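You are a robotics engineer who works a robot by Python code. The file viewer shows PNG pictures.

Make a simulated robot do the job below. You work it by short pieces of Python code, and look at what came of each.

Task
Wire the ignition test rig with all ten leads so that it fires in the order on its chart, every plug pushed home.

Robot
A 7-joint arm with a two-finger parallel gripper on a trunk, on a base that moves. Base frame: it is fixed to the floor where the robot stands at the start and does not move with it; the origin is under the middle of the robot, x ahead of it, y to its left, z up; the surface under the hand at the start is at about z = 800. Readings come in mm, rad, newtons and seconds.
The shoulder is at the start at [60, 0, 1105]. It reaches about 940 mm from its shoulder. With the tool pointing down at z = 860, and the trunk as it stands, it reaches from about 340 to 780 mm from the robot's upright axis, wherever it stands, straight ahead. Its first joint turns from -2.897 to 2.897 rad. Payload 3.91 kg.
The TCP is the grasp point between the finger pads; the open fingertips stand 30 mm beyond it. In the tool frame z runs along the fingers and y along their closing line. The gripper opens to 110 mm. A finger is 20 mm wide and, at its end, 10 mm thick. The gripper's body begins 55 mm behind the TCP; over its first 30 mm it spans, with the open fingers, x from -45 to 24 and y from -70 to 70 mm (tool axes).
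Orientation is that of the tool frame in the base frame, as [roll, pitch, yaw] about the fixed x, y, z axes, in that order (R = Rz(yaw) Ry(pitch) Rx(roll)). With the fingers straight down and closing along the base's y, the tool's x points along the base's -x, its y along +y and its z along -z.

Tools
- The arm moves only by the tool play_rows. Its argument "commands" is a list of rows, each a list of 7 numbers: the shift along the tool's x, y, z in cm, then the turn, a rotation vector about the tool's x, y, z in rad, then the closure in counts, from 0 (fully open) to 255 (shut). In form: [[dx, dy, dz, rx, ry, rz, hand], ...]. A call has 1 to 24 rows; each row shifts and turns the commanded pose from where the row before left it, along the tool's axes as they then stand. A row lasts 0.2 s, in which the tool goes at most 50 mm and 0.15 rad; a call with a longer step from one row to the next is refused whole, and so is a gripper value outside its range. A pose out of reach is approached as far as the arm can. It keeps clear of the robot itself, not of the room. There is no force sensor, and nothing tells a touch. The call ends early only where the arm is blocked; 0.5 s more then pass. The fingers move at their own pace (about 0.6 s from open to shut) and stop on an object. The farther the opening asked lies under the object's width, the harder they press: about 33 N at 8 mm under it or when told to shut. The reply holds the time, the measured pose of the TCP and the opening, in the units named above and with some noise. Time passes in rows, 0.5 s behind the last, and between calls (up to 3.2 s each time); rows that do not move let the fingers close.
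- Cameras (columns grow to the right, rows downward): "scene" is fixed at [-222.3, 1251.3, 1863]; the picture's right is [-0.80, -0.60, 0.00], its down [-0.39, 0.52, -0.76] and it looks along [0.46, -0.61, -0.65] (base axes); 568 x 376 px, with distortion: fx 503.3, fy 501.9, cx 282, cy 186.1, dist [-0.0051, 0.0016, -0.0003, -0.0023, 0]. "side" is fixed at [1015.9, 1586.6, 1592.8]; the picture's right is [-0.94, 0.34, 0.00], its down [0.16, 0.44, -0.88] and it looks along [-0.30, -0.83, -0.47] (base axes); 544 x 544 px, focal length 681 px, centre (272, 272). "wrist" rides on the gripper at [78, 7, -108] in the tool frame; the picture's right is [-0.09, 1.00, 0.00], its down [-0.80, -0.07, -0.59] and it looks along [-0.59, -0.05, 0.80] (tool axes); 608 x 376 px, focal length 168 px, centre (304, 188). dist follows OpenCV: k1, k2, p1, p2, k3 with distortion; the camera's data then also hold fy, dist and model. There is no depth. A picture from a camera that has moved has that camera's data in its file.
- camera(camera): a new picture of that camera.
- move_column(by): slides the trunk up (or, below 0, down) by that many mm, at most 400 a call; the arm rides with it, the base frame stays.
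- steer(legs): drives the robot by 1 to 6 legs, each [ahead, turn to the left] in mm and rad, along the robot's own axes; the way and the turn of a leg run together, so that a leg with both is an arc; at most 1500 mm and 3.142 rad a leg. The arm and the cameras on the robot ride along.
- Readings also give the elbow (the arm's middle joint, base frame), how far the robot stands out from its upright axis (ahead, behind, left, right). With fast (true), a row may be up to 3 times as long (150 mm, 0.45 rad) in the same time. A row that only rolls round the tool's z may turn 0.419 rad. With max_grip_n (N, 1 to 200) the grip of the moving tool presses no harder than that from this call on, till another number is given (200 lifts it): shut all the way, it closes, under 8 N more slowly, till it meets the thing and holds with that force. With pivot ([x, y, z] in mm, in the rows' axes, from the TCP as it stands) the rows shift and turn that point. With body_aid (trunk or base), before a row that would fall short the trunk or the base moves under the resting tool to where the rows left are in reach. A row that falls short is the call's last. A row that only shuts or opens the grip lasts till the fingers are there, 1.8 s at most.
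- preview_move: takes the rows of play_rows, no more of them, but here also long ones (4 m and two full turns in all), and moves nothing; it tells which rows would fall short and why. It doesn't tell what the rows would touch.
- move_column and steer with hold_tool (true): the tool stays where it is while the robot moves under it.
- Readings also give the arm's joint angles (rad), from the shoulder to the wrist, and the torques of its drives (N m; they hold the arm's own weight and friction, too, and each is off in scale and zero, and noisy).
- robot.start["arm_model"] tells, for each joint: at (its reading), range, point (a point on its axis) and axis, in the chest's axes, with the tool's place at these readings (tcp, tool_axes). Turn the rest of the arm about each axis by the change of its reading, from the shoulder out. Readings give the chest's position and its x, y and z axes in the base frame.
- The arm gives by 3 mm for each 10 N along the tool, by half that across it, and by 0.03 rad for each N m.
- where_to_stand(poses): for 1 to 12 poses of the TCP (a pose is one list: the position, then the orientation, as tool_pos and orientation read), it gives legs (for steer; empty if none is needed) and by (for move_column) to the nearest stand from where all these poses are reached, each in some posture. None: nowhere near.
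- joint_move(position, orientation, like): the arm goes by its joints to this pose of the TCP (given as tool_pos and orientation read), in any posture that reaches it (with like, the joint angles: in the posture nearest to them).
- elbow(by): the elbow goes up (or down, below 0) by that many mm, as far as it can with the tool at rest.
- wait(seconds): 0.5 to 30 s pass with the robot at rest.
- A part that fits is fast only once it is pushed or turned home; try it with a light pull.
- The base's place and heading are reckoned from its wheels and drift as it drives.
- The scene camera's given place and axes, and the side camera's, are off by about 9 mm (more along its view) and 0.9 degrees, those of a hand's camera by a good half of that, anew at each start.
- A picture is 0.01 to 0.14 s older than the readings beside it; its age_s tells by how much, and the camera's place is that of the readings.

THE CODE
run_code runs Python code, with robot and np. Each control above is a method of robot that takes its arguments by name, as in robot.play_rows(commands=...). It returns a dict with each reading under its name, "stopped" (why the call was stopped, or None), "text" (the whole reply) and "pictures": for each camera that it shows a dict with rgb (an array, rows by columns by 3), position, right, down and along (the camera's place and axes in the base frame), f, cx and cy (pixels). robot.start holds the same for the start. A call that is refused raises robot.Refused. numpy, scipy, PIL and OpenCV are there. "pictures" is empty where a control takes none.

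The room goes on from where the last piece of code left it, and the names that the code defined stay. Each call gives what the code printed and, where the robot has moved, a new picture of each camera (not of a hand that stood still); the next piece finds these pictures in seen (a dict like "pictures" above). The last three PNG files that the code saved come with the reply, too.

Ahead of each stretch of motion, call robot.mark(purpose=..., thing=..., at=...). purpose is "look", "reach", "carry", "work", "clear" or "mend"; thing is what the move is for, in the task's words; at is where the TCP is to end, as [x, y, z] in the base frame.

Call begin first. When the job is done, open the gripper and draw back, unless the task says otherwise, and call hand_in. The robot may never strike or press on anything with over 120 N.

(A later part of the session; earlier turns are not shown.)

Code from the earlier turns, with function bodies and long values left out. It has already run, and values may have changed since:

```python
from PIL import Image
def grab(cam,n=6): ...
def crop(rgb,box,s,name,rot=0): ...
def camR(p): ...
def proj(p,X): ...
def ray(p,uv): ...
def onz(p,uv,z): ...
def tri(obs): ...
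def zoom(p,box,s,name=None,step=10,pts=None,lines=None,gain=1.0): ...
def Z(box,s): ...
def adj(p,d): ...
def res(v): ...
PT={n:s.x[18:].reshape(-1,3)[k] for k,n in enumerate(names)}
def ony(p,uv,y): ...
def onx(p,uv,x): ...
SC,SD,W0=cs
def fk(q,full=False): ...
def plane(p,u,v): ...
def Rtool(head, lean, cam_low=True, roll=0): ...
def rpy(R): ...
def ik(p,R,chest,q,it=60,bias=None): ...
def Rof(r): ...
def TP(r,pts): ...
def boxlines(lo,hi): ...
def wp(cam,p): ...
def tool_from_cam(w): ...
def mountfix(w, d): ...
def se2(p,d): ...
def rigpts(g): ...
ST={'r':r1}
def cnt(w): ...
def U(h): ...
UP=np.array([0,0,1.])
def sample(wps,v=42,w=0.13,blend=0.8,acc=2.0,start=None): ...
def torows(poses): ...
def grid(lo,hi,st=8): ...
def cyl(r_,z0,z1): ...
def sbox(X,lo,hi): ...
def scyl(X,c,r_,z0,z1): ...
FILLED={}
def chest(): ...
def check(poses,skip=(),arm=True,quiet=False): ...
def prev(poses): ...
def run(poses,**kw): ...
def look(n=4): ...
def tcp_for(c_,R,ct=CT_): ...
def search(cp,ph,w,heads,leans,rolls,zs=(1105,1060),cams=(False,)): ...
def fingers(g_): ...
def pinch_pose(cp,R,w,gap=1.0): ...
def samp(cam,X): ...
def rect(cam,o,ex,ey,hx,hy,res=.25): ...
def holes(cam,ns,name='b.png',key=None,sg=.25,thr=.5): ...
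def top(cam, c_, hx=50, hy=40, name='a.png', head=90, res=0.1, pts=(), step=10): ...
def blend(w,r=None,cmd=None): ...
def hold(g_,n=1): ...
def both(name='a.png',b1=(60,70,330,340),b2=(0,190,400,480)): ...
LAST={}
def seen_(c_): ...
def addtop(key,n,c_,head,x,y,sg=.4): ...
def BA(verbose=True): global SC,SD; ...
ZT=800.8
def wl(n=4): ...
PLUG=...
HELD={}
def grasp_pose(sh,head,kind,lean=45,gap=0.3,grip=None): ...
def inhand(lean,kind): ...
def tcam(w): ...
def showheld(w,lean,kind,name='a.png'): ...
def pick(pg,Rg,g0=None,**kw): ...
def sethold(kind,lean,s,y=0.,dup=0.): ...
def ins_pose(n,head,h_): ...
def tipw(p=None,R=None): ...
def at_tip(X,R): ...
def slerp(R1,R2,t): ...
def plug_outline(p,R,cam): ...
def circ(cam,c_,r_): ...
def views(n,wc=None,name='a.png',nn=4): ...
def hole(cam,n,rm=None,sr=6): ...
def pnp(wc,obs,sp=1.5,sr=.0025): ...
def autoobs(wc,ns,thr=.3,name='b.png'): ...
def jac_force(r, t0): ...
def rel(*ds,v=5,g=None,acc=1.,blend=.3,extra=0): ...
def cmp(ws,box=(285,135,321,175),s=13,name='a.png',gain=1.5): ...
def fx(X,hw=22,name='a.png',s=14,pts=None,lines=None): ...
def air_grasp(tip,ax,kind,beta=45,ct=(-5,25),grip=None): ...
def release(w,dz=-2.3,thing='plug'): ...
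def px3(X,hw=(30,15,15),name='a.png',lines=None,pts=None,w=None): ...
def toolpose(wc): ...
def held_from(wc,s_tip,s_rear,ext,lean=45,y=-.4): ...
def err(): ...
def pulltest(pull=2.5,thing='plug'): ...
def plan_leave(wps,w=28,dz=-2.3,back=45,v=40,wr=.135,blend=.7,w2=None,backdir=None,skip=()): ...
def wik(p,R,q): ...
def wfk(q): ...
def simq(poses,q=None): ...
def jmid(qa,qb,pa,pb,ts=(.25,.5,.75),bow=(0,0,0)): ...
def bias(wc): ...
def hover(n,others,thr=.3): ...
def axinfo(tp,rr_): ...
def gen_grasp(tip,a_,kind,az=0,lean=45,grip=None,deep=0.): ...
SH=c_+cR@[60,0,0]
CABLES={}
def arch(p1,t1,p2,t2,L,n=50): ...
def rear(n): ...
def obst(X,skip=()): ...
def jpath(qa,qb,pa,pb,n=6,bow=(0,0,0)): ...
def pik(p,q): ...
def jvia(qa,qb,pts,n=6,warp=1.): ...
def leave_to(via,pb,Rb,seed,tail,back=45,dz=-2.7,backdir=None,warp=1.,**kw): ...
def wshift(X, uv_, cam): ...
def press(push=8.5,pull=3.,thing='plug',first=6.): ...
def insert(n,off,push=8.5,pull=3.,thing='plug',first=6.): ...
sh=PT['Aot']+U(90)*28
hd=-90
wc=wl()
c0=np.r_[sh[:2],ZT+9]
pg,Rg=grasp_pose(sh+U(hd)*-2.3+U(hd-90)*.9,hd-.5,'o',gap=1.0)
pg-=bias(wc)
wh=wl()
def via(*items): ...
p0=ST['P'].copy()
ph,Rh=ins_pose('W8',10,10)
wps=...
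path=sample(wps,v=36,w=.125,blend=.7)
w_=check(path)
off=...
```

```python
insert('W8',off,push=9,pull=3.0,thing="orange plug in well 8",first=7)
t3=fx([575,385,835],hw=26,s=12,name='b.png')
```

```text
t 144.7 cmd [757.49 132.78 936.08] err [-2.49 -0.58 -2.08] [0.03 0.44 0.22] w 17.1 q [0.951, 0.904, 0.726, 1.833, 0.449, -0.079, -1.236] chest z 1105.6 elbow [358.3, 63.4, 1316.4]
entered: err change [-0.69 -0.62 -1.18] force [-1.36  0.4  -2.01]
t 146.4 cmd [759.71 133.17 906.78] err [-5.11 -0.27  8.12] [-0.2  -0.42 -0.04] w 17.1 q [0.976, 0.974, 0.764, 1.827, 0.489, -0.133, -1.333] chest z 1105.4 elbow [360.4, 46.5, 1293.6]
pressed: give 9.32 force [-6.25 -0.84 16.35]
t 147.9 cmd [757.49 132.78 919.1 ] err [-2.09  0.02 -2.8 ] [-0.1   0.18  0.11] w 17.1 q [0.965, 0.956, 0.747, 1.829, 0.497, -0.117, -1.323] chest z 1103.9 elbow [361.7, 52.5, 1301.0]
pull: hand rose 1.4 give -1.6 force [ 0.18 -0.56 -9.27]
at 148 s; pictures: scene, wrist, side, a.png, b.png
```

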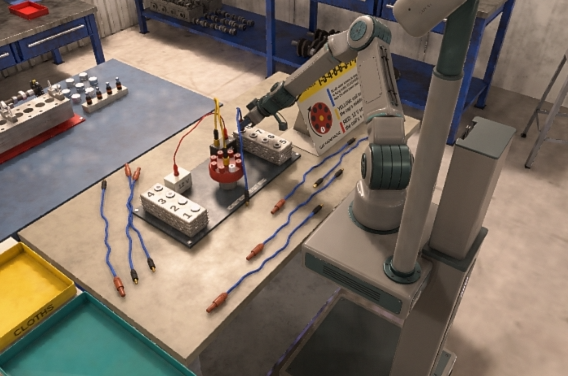

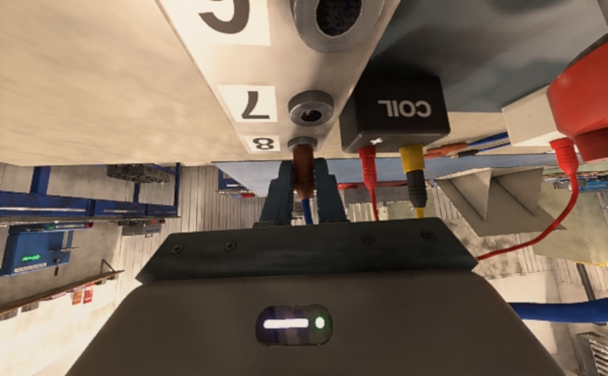

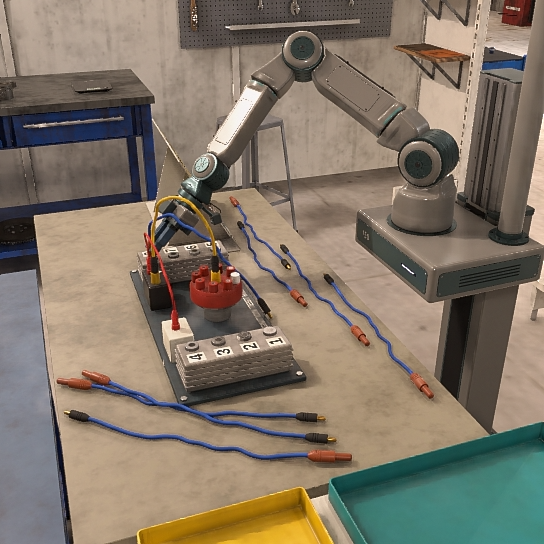

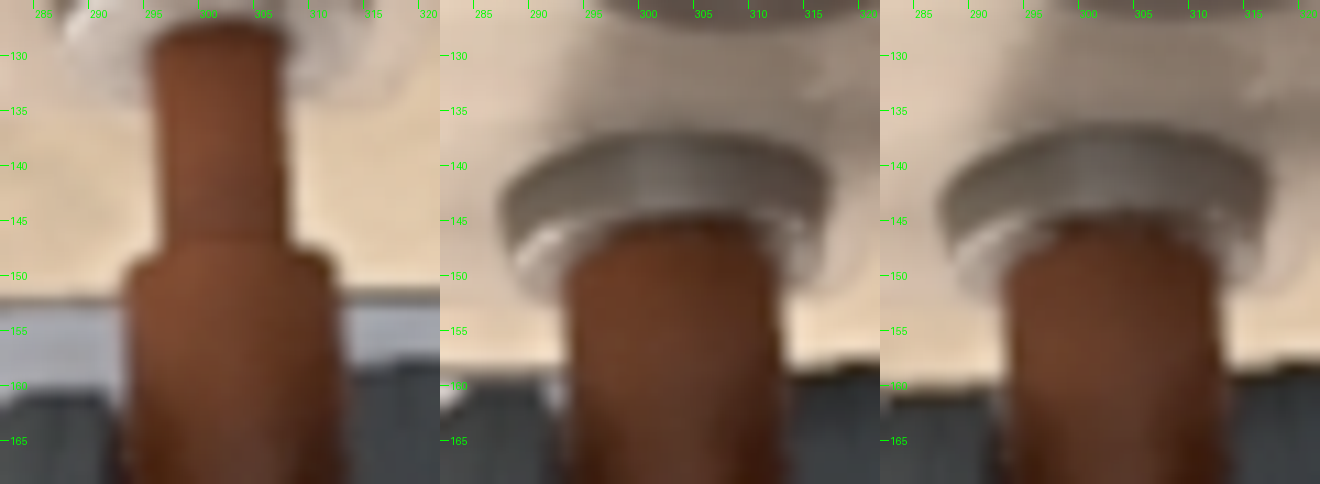

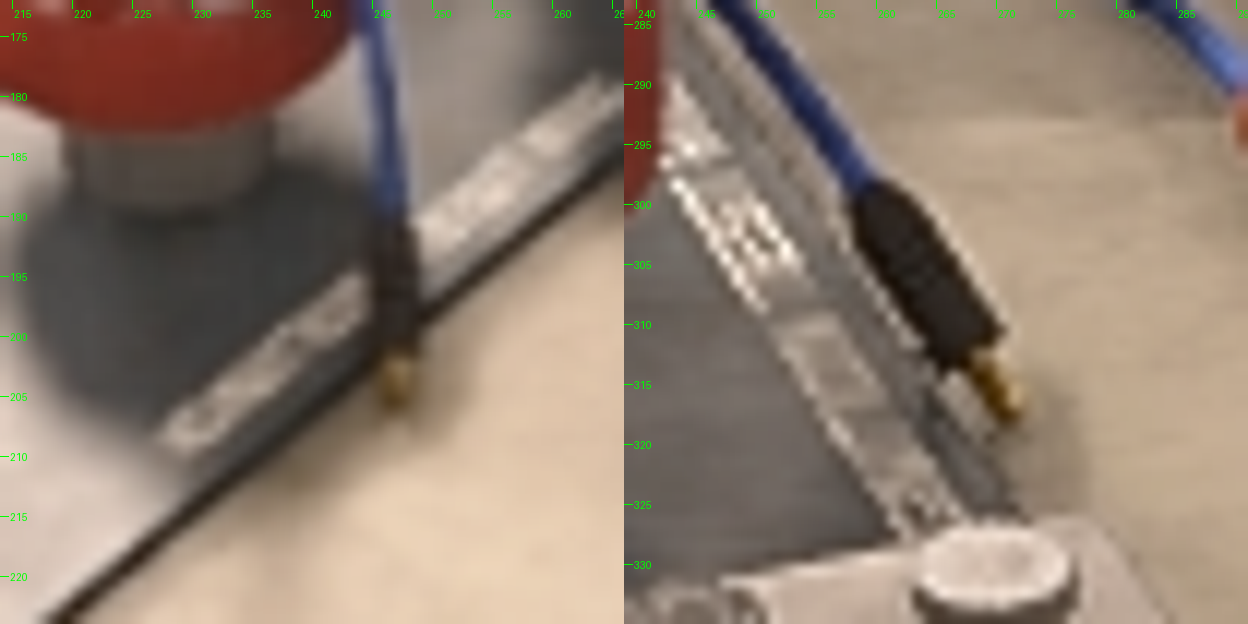

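```python
FILLED['W8']=(9,45)
tp=t3((395,405),(1012,418)); rr_=t3((393,212),(865,190)); ax=axinfo(tp,rr_)
CABLES['loose']=arch(rear('W8'),UP,rr_,-ax,420)
def tryaz(tp,ax,kind,azs,seed,lean=45,w=36):
    for az in azs:
        pg,Rg=gen_grasp(tp,ax,kind,az,lean); wr=pg-Rg[:,2]*205; q,e1,e2=wik(pg,Rg,np.array(seed,float))
        print(az,'z',Rg[:,2],'wrist',wr.round(),np.linalg.norm(wr-SH).round(),q,round(e1,1),[(k[0]+'-'+k[1],v[0]) for k,v in check([(pg,Rg,cnt(w))],arm=False,quiet=True,skip=('loose',))[:4]])
tryaz(tp,ax,'k',(0,15,30,45,-15),[-.2,.7,0,2,.3,.7,.5])
def over(name='a.png',cab=True):
    A=zoom(wp(SC,seen_('scene')),(140,75,330,245),3.8,step=20,lines=[proj(SC,C) for C in CABLES.values()] if cab else None); B=zoom(wp(SD,seen_('side')),(120,180,330,360),3.59,step=20,lines=[proj(SD,C) for C in CABLES.values()] if cab else None)
    im=Image.new('RGB',(A.width+B.width,A.height)); im.paste(A,(0,0)); im.paste(B,(A.width,0)); im.save(name)
over()
```

```text
[557.82 374.47 802.09] 0.1
[577.78 348.79 840.94] 0.2
len 50.7 head 127.9 pitch 50.1
0 z [ 0.05 -0.07 -1.  ] wrist [ 556.  377. 1058.] 420.0 [-0.38  0.7  -0.26  2.13  0.3   0.3   0.83] 0.0 [('body-T0', 9.4), ('fing-plate', 9.5), ('body-cap', 14.1), ('fing-table', 21.7)]
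15 z [ 0.19  0.06 -0.98] wrist [ 525.  347. 1054.] 385.0 [-0.08  0.65  0.02  2.25  0.38  0.06  0.46] 0.0 [('fing-plate', 9.8), ('fing-table', 16.9), ('body-T0', 19.4), ('body-cap', 20.5)]
30 z [ 0.29  0.2  -0.94] wrist [ 501.  312. 1043.] 361.0 [ 0.38  0.71  0.43  2.33  0.38 -0.15  0.08] 0.0 [('fing-plate', 5.2), ('fing-table', 12.2), ('body-cap', 27.6), ('body-T0', 29.6)]
45 z [ 0.35  0.36 -0.86] wrist [ 486.  275. 1026.] 350.0 [ 0.73  0.86  0.7   2.36  0.24 -0.23 -0.2 ] 0.0 [('fing-plate', -0.1), ('fing-table', 7.7), ('body-cap', 33.6), ('fing-cap', 38.5)]
-15 z [-0.1  -0.17 -0.98] wrist [ 593.  400. 1054.] 460.0 [-0.51  0.78 -0.39  1.99  0.25  0.56  1.12] 0.0 [('body-T0', 1.0), ('body-cap', 1.8), ('fing-plate', 4.7), ('body-T1', 7.3)]
at 148 s; pictures: a.png
```

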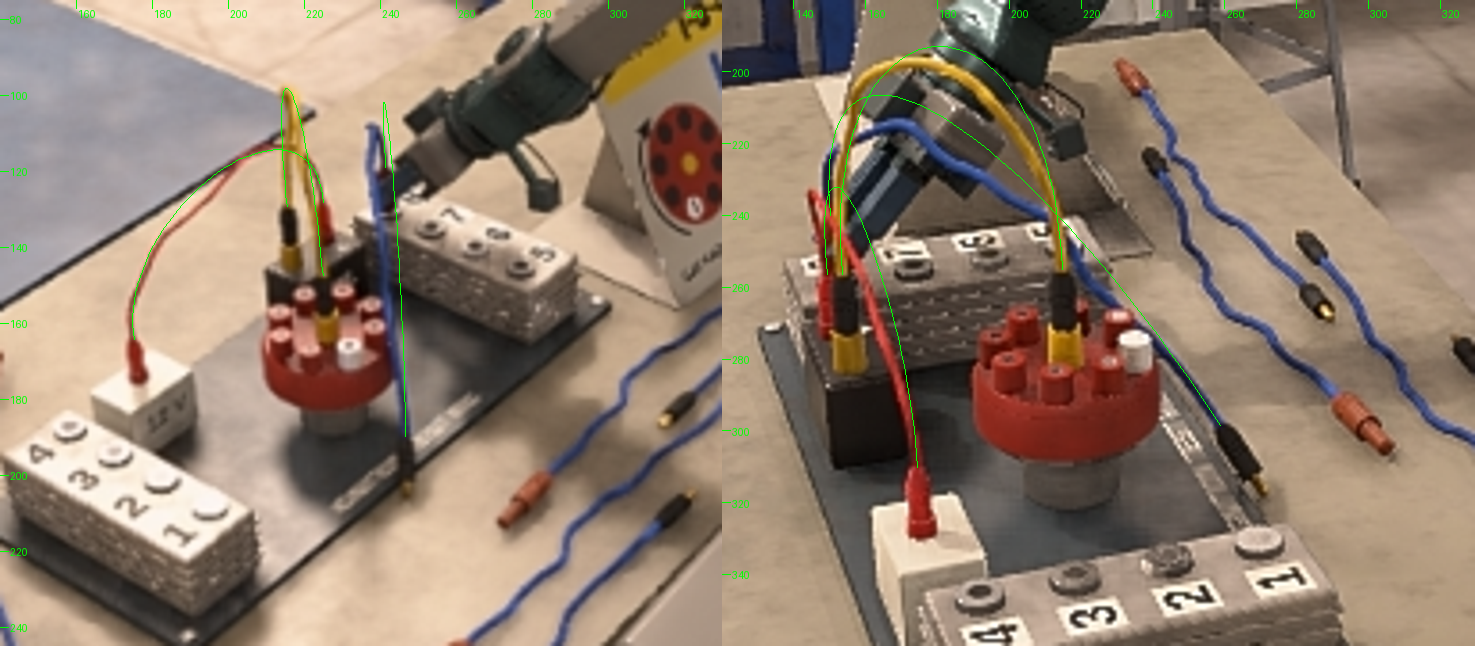

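```python
CABLES['loose']=arch(rear('W8'),UP,rr_,-ax,400)
pg,Rg=gen_grasp(tp,ax,'k',12); pre=pg-Rg[:,2]*34
path=leave_to([[610,130,1005],[530,260,965]],pre+[-8,-5,28],Rg,[-.2,.6,0,2.2,.3,.2,.5],[(pre,Rg,.5)],w=32,w2=34,dz=-2.2)
print(check([(pg,Rg,cnt(34))],arm=False,quiet=True))
```

```text
qa [ 1.05  0.84  0.8   1.93  0.51 -0.08 -1.31] qb [-0.23  0.47 -0.14  2.28  0.31  0.24  0.59] 0.0
16 rows; nearest [(('body', '~loose'), (6.1, 0)), (('fing', 'plugW8'), (6.6, 0)), (('fing', '~loose'), (12.8, 0)), (('fing', 'W8'), (17.4, 0)), (('fing', 'blockR'), (21.7, 0)), (('fing', 'cap'), (32.2, 15))]
 q end [-0.39  0.58 -0.32  2.25  0.83  0.24  0.12  0.04  0.01] 
 min [-0.42  0.29 -0.38  1.84  0.5  -0.11 -1.32  0.    0.  ] 
 max [1.03 0.94 0.77 2.38 0.88 0.27 0.14 0.06 0.01]  max step [0.23 0.13 0.2  0.09 0.09 0.05 0.21]
 after leaving [(('fing', '~loose'), (20.5, 12)), (('fing', 'cap'), (32.2, 12)), (('fing', 'T0'), (39.5, 12)), (('body', 'chart'), (41.8, 0))]
[(('fing', 'plate'), (10.4, 0)), (('fing', '~loose'), (14.6, 0)), (('body', 'T0'), (17.3, 0)), (('fing', 'table'), (18.0, 0)), (('body', 'cap'), (19.0, 0)), (('fing', 'cap'), (27.7, 0))]
at 148 s; pictures: none, as the robot has not moved
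```

```python
release(32,dz=-2.2,thing="orange plug in well 8")
robot.mark(purpose="reach",thing="the same lead's black plug",at=[round(x) for x in pg])
run(path)
t3=px3((tp+rr_)/2,hw=(34,16,14),pts=[tp,rr_])
```

```text
t 148.7 cmd [757.49 132.78 916.9 ] err [-0.99  1.42 -2.  ] [-0.3   0.14  0.14] w 32.1 q [0.967, 0.962, 0.752, 1.827, 0.492, -0.12, -1.325] chest z 1104.1 elbow [360.6, 52.2, 1301.1]
t 152.4 cmd [558.48 358.34 886.54] err [ 0.52  0.26 -2.24] [-0.11  0.13 -0.06] w 33.8 q [-0.377, 0.581, -0.309, 2.255, 0.817, 0.234, 0.126] chest z 1104.3 elbow [370.7, 381.6, 1402.6]
at 152 s; pictures: scene, wrist, side, a.png
```

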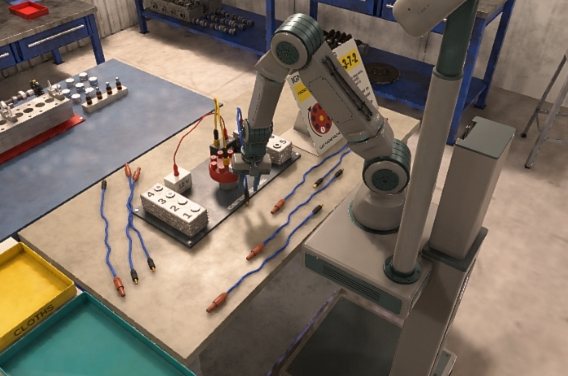

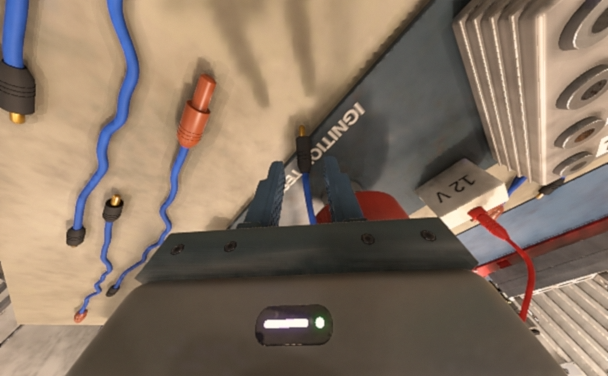

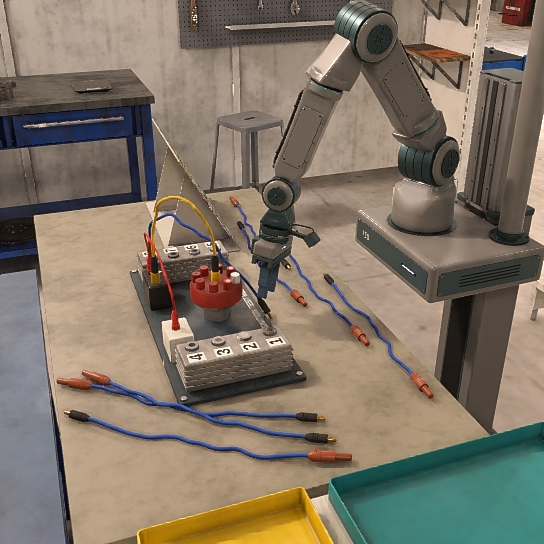

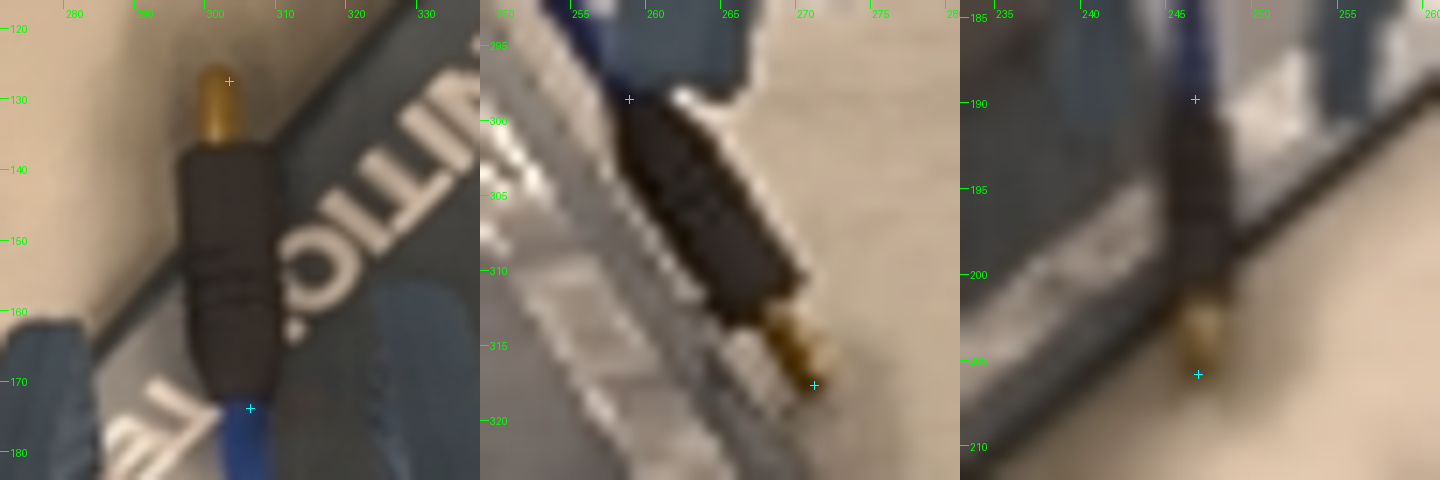

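```python
def refine(tips,rears,kind,az,hw=34,lean=45,grip=None):
    wc=LAST['w']; global tp,rr_,ax
    u,v=proj(wc,(tp+rr_)/2)[0]; zb=Z((round(u)-hw,round(v)-hw),240/hw)
    tp=t3(*tips); rr_=t3(*rears); ax=axinfo(tp,rr_)
    dd=(wshift(tp,zb(*tips[0]),wc)+wshift(rr_,zb(*rears[0]),wc))/2
    L=PLUG[kind]['pin']+PLUG[kind]['body']; t_=(tp+rr_)/2+ax*L/2
    pg,Rg=gen_grasp(t_+dd*.7,ax,kind,az,lean,grip); b_=toolpose(wc)[0]-ST['P']; print('dd',dd,'bias',b_); return pg-b_,Rg
pg,Rg=refine([(217,63),(820,390),(1199,376)],[(243,401),(632,100),(1194,102)],'k',12)
pick(pg,Rg); wh=wl(); showheld(wh,45,'k')
sethold('k',45,35,-.3); del CABLES['loose']
ph,Rh=ins_pose('T3',-55,10); p0=ST['P'].copy(); R0_=ST['R'].copy()
wps=[(p0+[-8,4,50],slerp(R0_,Rh,.1),255)]+via(([590,395,950],slerp(R0_,Rh,.55)),([660,390,1005],slerp(R0_,Rh,.95)),([708,358,1000],Rh,.8))+[(ph+[0,3,25],Rh,255,.7),(ph,Rh,255,.4)]
path=sample(wps,v=32,w=.12,blend=.6); w_=check(path)
def reach_(n,path): print([round(np.linalg.norm(p+R@(HELD['tip']-HELD['ax']*(PLUG[HELD['kind']]['pin']+PLUG[HELD['kind']]['body']))-rear(n))) for p,R,_ in path])
reach_('W8',path)
```

```text
[556.39 374.99 801.58] [array([1. , 1.3]), array([ 0.3, -0.1]), array([0.2, 0.3])]
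[577.2  348.89 840.52] [array([0.7, 0.5]), array([0.1, 0.1]), array([0.2, 0.1])]
len 51.3 head 128.6 pitch 49.4
dd [-1.16  0.03 -0.49] bias [-0.44 -0.33 -1.15]
[(('fing', '~loose'), (6.7, 6)), (('fing', 'plate'), (9.6, 6)), (('fing', 'table'), (17.5, 4))]
t 154.2 cmd [562.42 360.28 852.46] err [-1.02  0.72 -1.06] [-0.32  0.04  0.31] w 15.0 q [-0.251, 0.665, -0.161, 2.231, 0.869, 0.145, 0.045] chest z 1104.3 elbow [400.9, 366.8, 1379.8]
torque change [-0.71 -0.3   0.28  0.5  -0.13  0.16  0.08]
17 rows; nearest [(('fing', '~yel'), (15.9, 15)), (('fing', 'plate'), (17.2, 0)), (('fing', 'plugTC'), (17.5, 16)), (('body', 'T0'), (21.8, 0)), (('fing', 'table'), (26.3, 0)), (('body', 'cap'), (26.4, 0))]
 q end [-1.14  1.12 -1.19  1.83  0.47  0.51  1.    0.01  0.  ] 
 min [-1.36  0.56 -1.34  1.81  0.4   0.16  0.07  0.    0.  ] 
 max [-0.29  1.12 -0.2   2.27  0.86  0.65  1.    0.06  0.01]  max step [0.25 0.1  0.23 0.09 0.1  0.07 0.18]
[300, 298, 298, 298, 301, 306, 308, 306, 303, 291, 274, 260, 249, 241, 235, 232, 230]
at 154 s; pictures: scene, wrist, side, a.png
```

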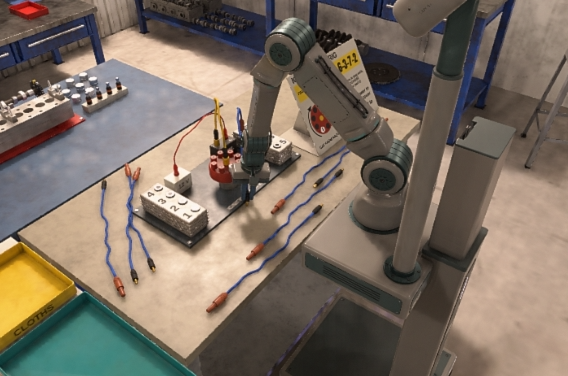

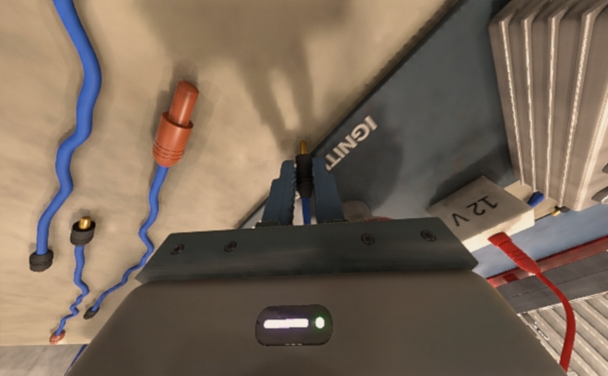

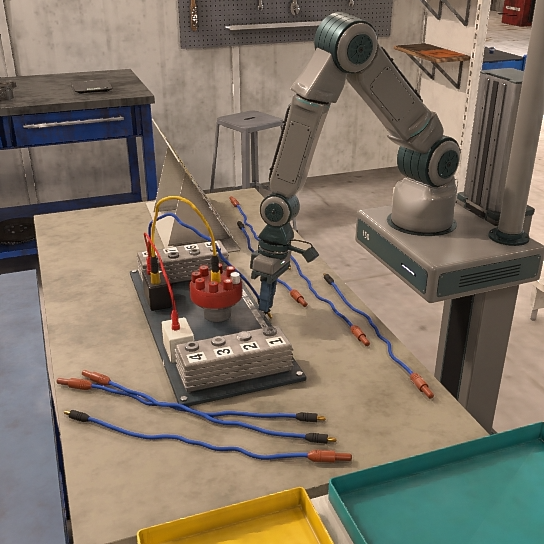

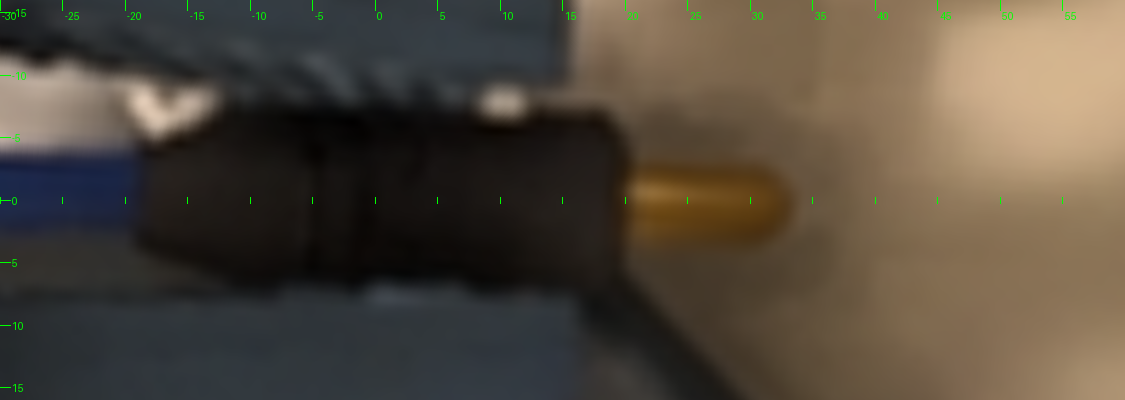

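```python
sethold('k',45,33.6,0)
robot.mark(purpose="carry",thing="black plug of well 8's lead to the 4th tower",at=[round(x) for x in ph])
run(path+path[-1:]); off=hover('T3',['T1','T2','T4']); over('c.png',False)
```

```text
t 157.9 cmd [697.6  368.17 971.35] err [-1.3   1.23 -2.85] [-0.02  0.07 -0.05] w 14.9 q [-1.152, 1.14, -1.204, 1.84, 0.513, 0.508, 0.972] chest z 1103.8 elbow [312.2, 609.9, 1254.5]
tip est [-0.7   0.84  9.65]
pnp shift [ 1.19 -0.54 -1.46 -0.04 -0.07 -0.06] sd [0.61 0.91 0.75] res {'T3': (-0.3, 0.2), 'T1': (1.5, -0.6), 'T2': (-0.6, -0.1), 'T4': (-0.1, 0.4)}
tip off [0.44 0.18 8.36] axis tilt [ 0.02 -0.04]
at 158 s; pictures: scene, wrist, side, a.png, b.png, c.png
```

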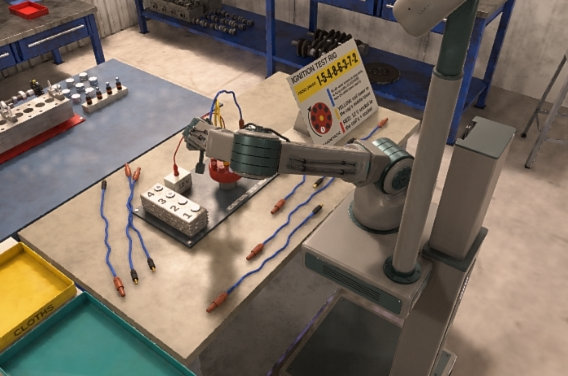

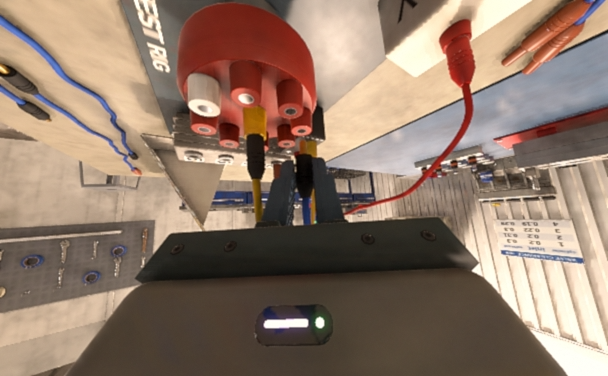

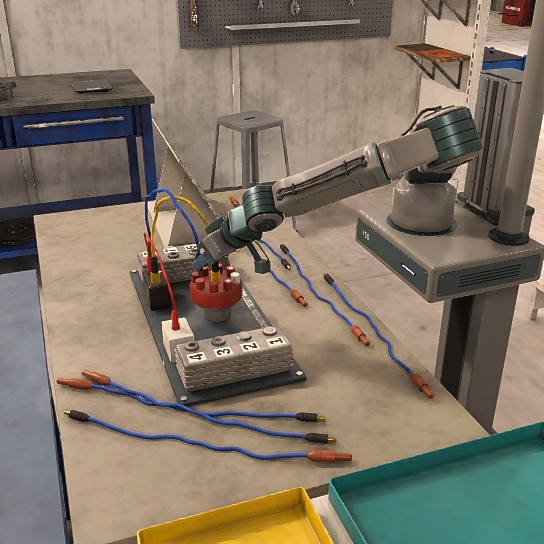

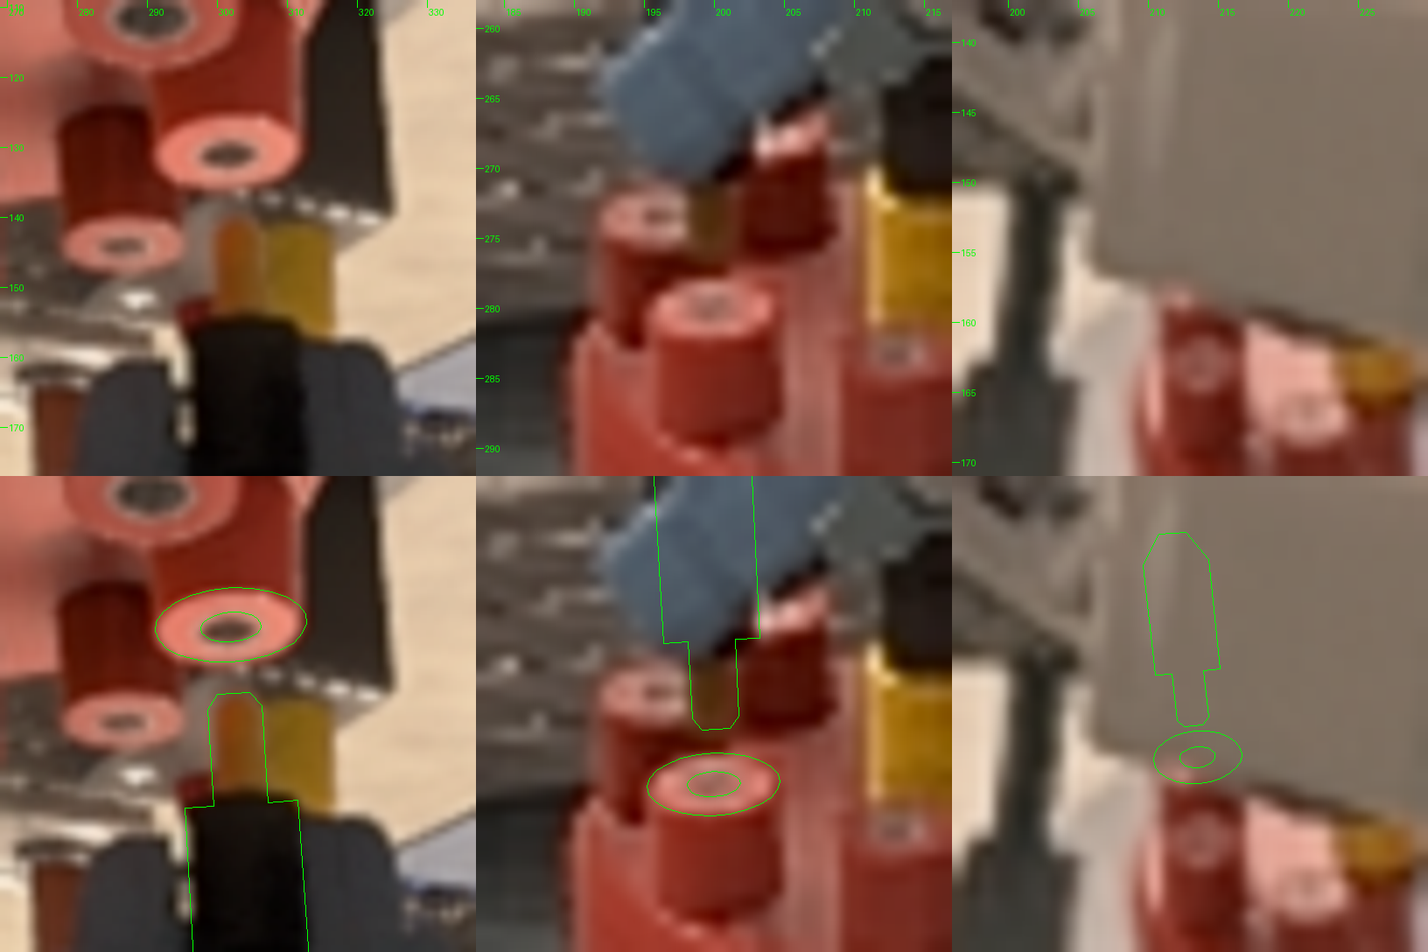

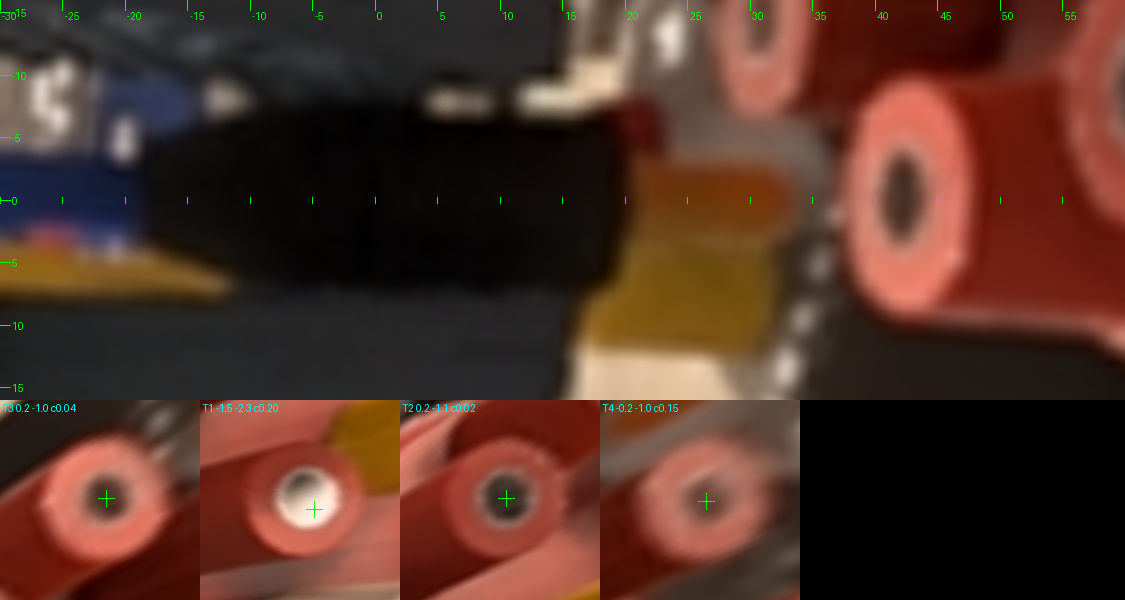

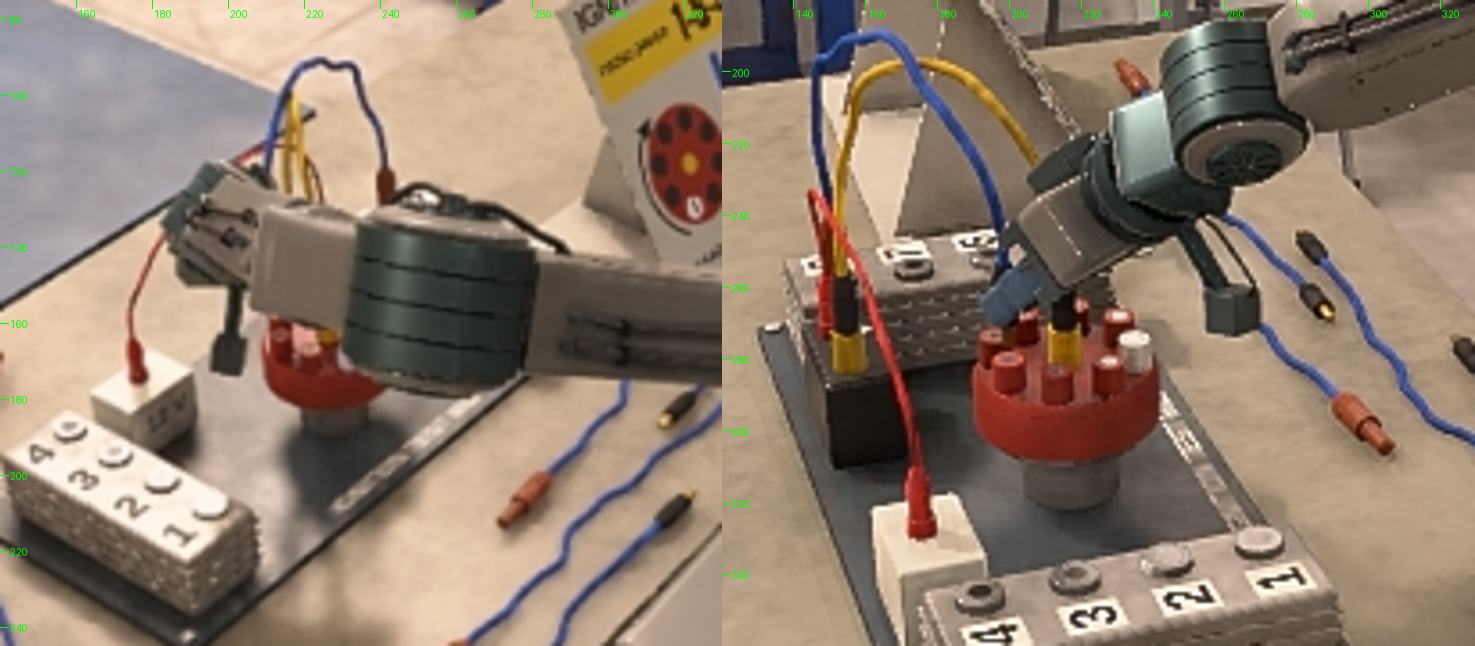

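```python
insert('T3',[0,.7,8.7],push=8.5,pull=3.0,thing="black plug in the 4th tower")
```

```text
t 159.3 cmd [697.6  367.47 956.65] err [-2.4   1.23 -2.35] [-0.04 -0.11  0.26] w 14.9 q [-1.143, 1.157, -1.183, 1.845, 0.524, 0.483, 0.981] chest z 1103.9 elbow [318.9, 612.7, 1244.9]
entered: err change [-1.1  0.   0.5] force [ 1.42 -0.3   2.08]
t 160.8 cmd [698.81 365.73 939.15] err [-3.11  2.77  5.15] [-0.53 -0.4   0.27] w 14.9 q [-1.138, 1.183, -1.169, 1.84, 0.532, 0.466, 0.993] chest z 1106.1 elbow [320.2, 614.8, 1234.9]
pressed: give 8.3 force [-2.01  1.57 16.65]
t 161.9 cmd [697.6  367.47 950.45] err [-0.8   0.43 -4.55] [ 0.12  0.56 -0.14] w 14.9 q [-1.133, 1.169, -1.166, 1.836, 0.529, 0.483, 0.986] chest z 1104.7 elbow [322.3, 611.8, 1238.3]
pull: hand rose 1.6 give -1.4 force [-1.37 -0.57 -9.62]
at 162 s; pictures: scene, wrist, side, a.png
```

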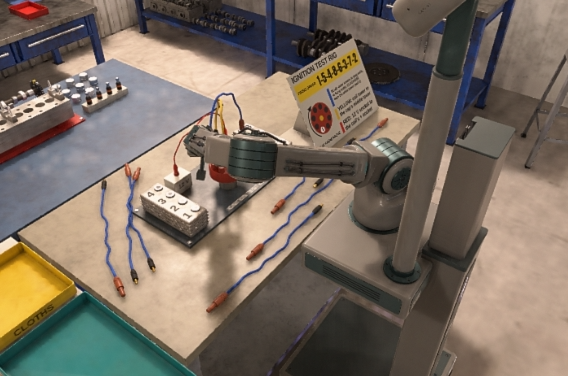

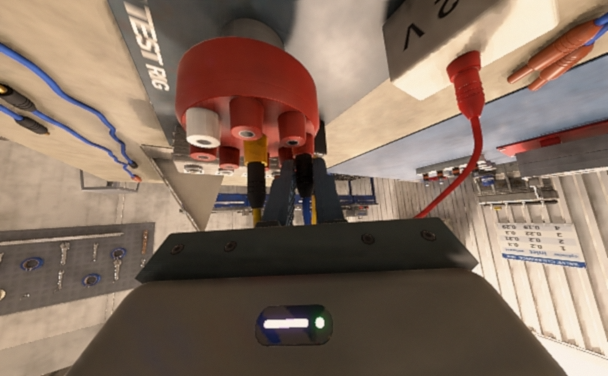

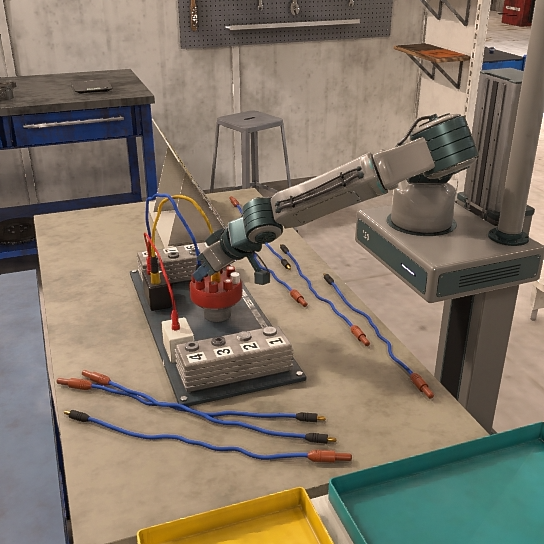

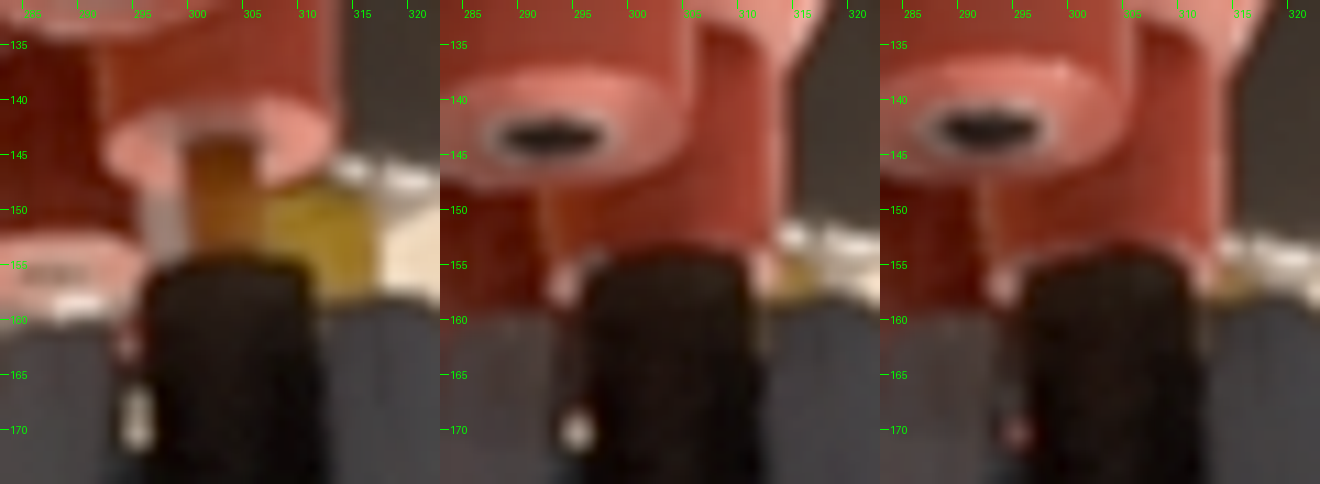

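```python
FILLED['T3']=(7.2,38); CABLES['8']=arch(rear('T3'),UP,rear('W8'),UP,400)
d=PT['Bot']-PT['Bor']; hd=np.degrees(np.arctan2(d[1],d[0])); sh=PT['Bor']+U(hd)*46; pg,Rg=grasp_pose(sh,hd,'o'); pre=pg-Rg[:,2]*12+UP*24
path=leave_to([[620,460,1010],[450,620,950]],pre+[0,-5,25],Rg,[-.7,.8,0,2.1,1.4,.5,.3],[(pre,Rg,.45)],w=26,w2=38,dz=-2.2); print(pg,hd)
```

```text
qa [-1.24  1.12 -1.25  1.86  0.49  0.57  1.01] qb [-0.64  0.67  0.13  2.43  2.39  0.7  -0.04] 0.0
21 rows; nearest [(('fing', 'plugT3'), (5.7, 0)), (('fing', 'plugTC'), (6.6, 0)), (('fing', '~yel'), (10.2, 0)), (('fing', '~8'), (10.4, 0)), (('fing', 'TC'), (10.5, 0)), (('fing', 'T3'), (15.1, 0))]
 q end [-1.01  0.77 -0.26  2.4   2.34  0.92  0.16  0.03  0.  ] 
 min [-1.23  0.44 -1.23  1.84  0.51  0.49  0.16  0.    0.  ] 
 max [-0.87  1.16 -0.26  2.43  2.34  0.92  1.    0.07  0.02]  max step [0.06 0.1  0.1  0.06 0.18 0.05 0.1 ]
 after leaving [(('fing', 'table'), (32.8, 17)), (('fing', 'plugTC'), (34.2, 0)), (('fing', '~yel'), (34.7, 0)), (('fing', '~8'), (42.4, 0))]
[374.99 683.87 829.38] 88.79397438950363
at 162 s; pictures: none, as the robot has not moved
```

```python
import inspect
over('a.png')
```

```text
at 162 s; pictures: a.png
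```

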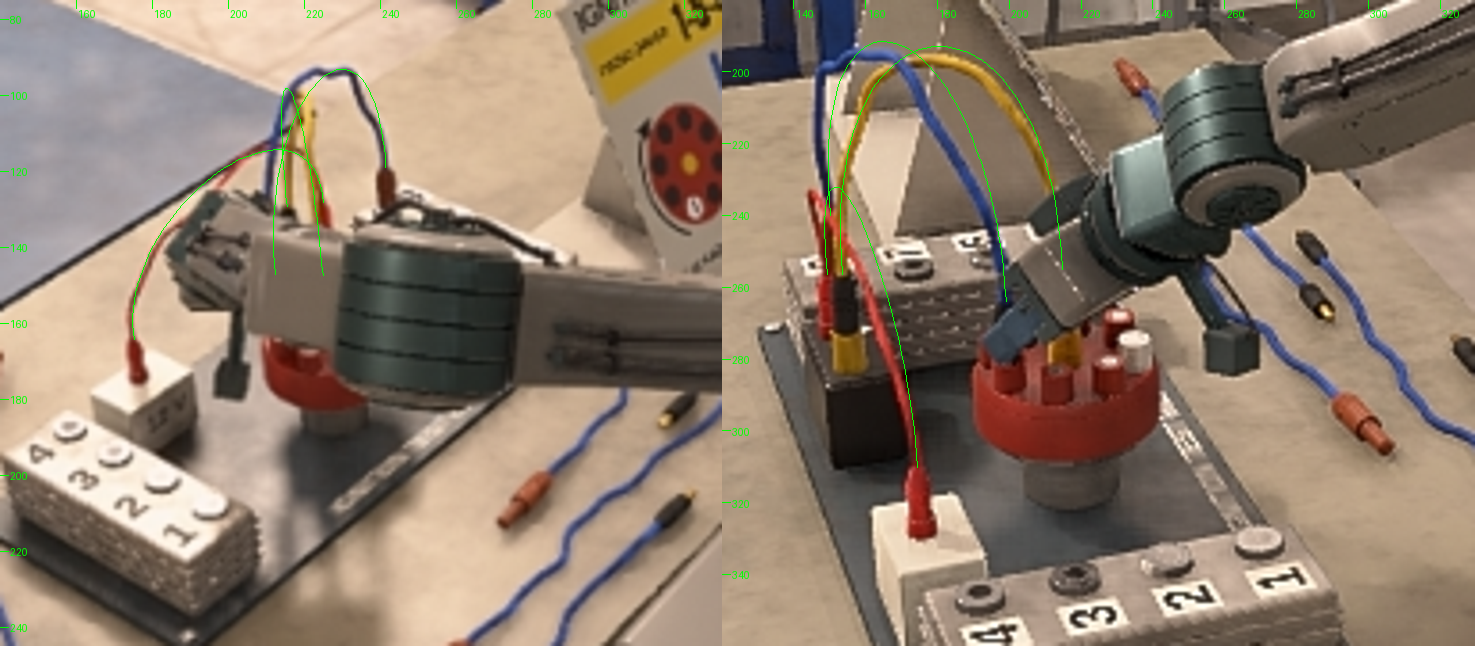

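```python
release(26,dz=-2.2,thing="black plug in the 4th tower")
robot.mark(purpose="reach",thing="orange plug of the next blue lead",at=[round(x) for x in pg])
run(path); wc=wl(); top(wc,np.r_[sh[:2],ZT+9],56,22,'a.png',hd,.1,step=5); print(bias(wc)); over('b.png')
```

```text
t 162.8 cmd [697.6  367.47 948.25] err [-1.    1.93 -0.15] [-0.23  0.17  0.1 ] w 25.7 q [-1.138, 1.175, -1.173, 1.836, 0.527, 0.482, 0.991] chest z 1105.7 elbow [323.0, 613.9, 1238.3]
t 167.2 cmd [374.81 675.38 861.87] err [-0.51  0.12 -3.67] [-0.14 -0.22  0.02] w 38.1 q [-1.031, 0.787, -0.274, 2.396, 2.347, 0.93, 0.162] chest z 1105.8 elbow [298.4, 552.8, 1348.4]
[-0.95  0.26 -0.  ]
at 167 s; pictures: scene, wrist, side, a.png, b.png
```

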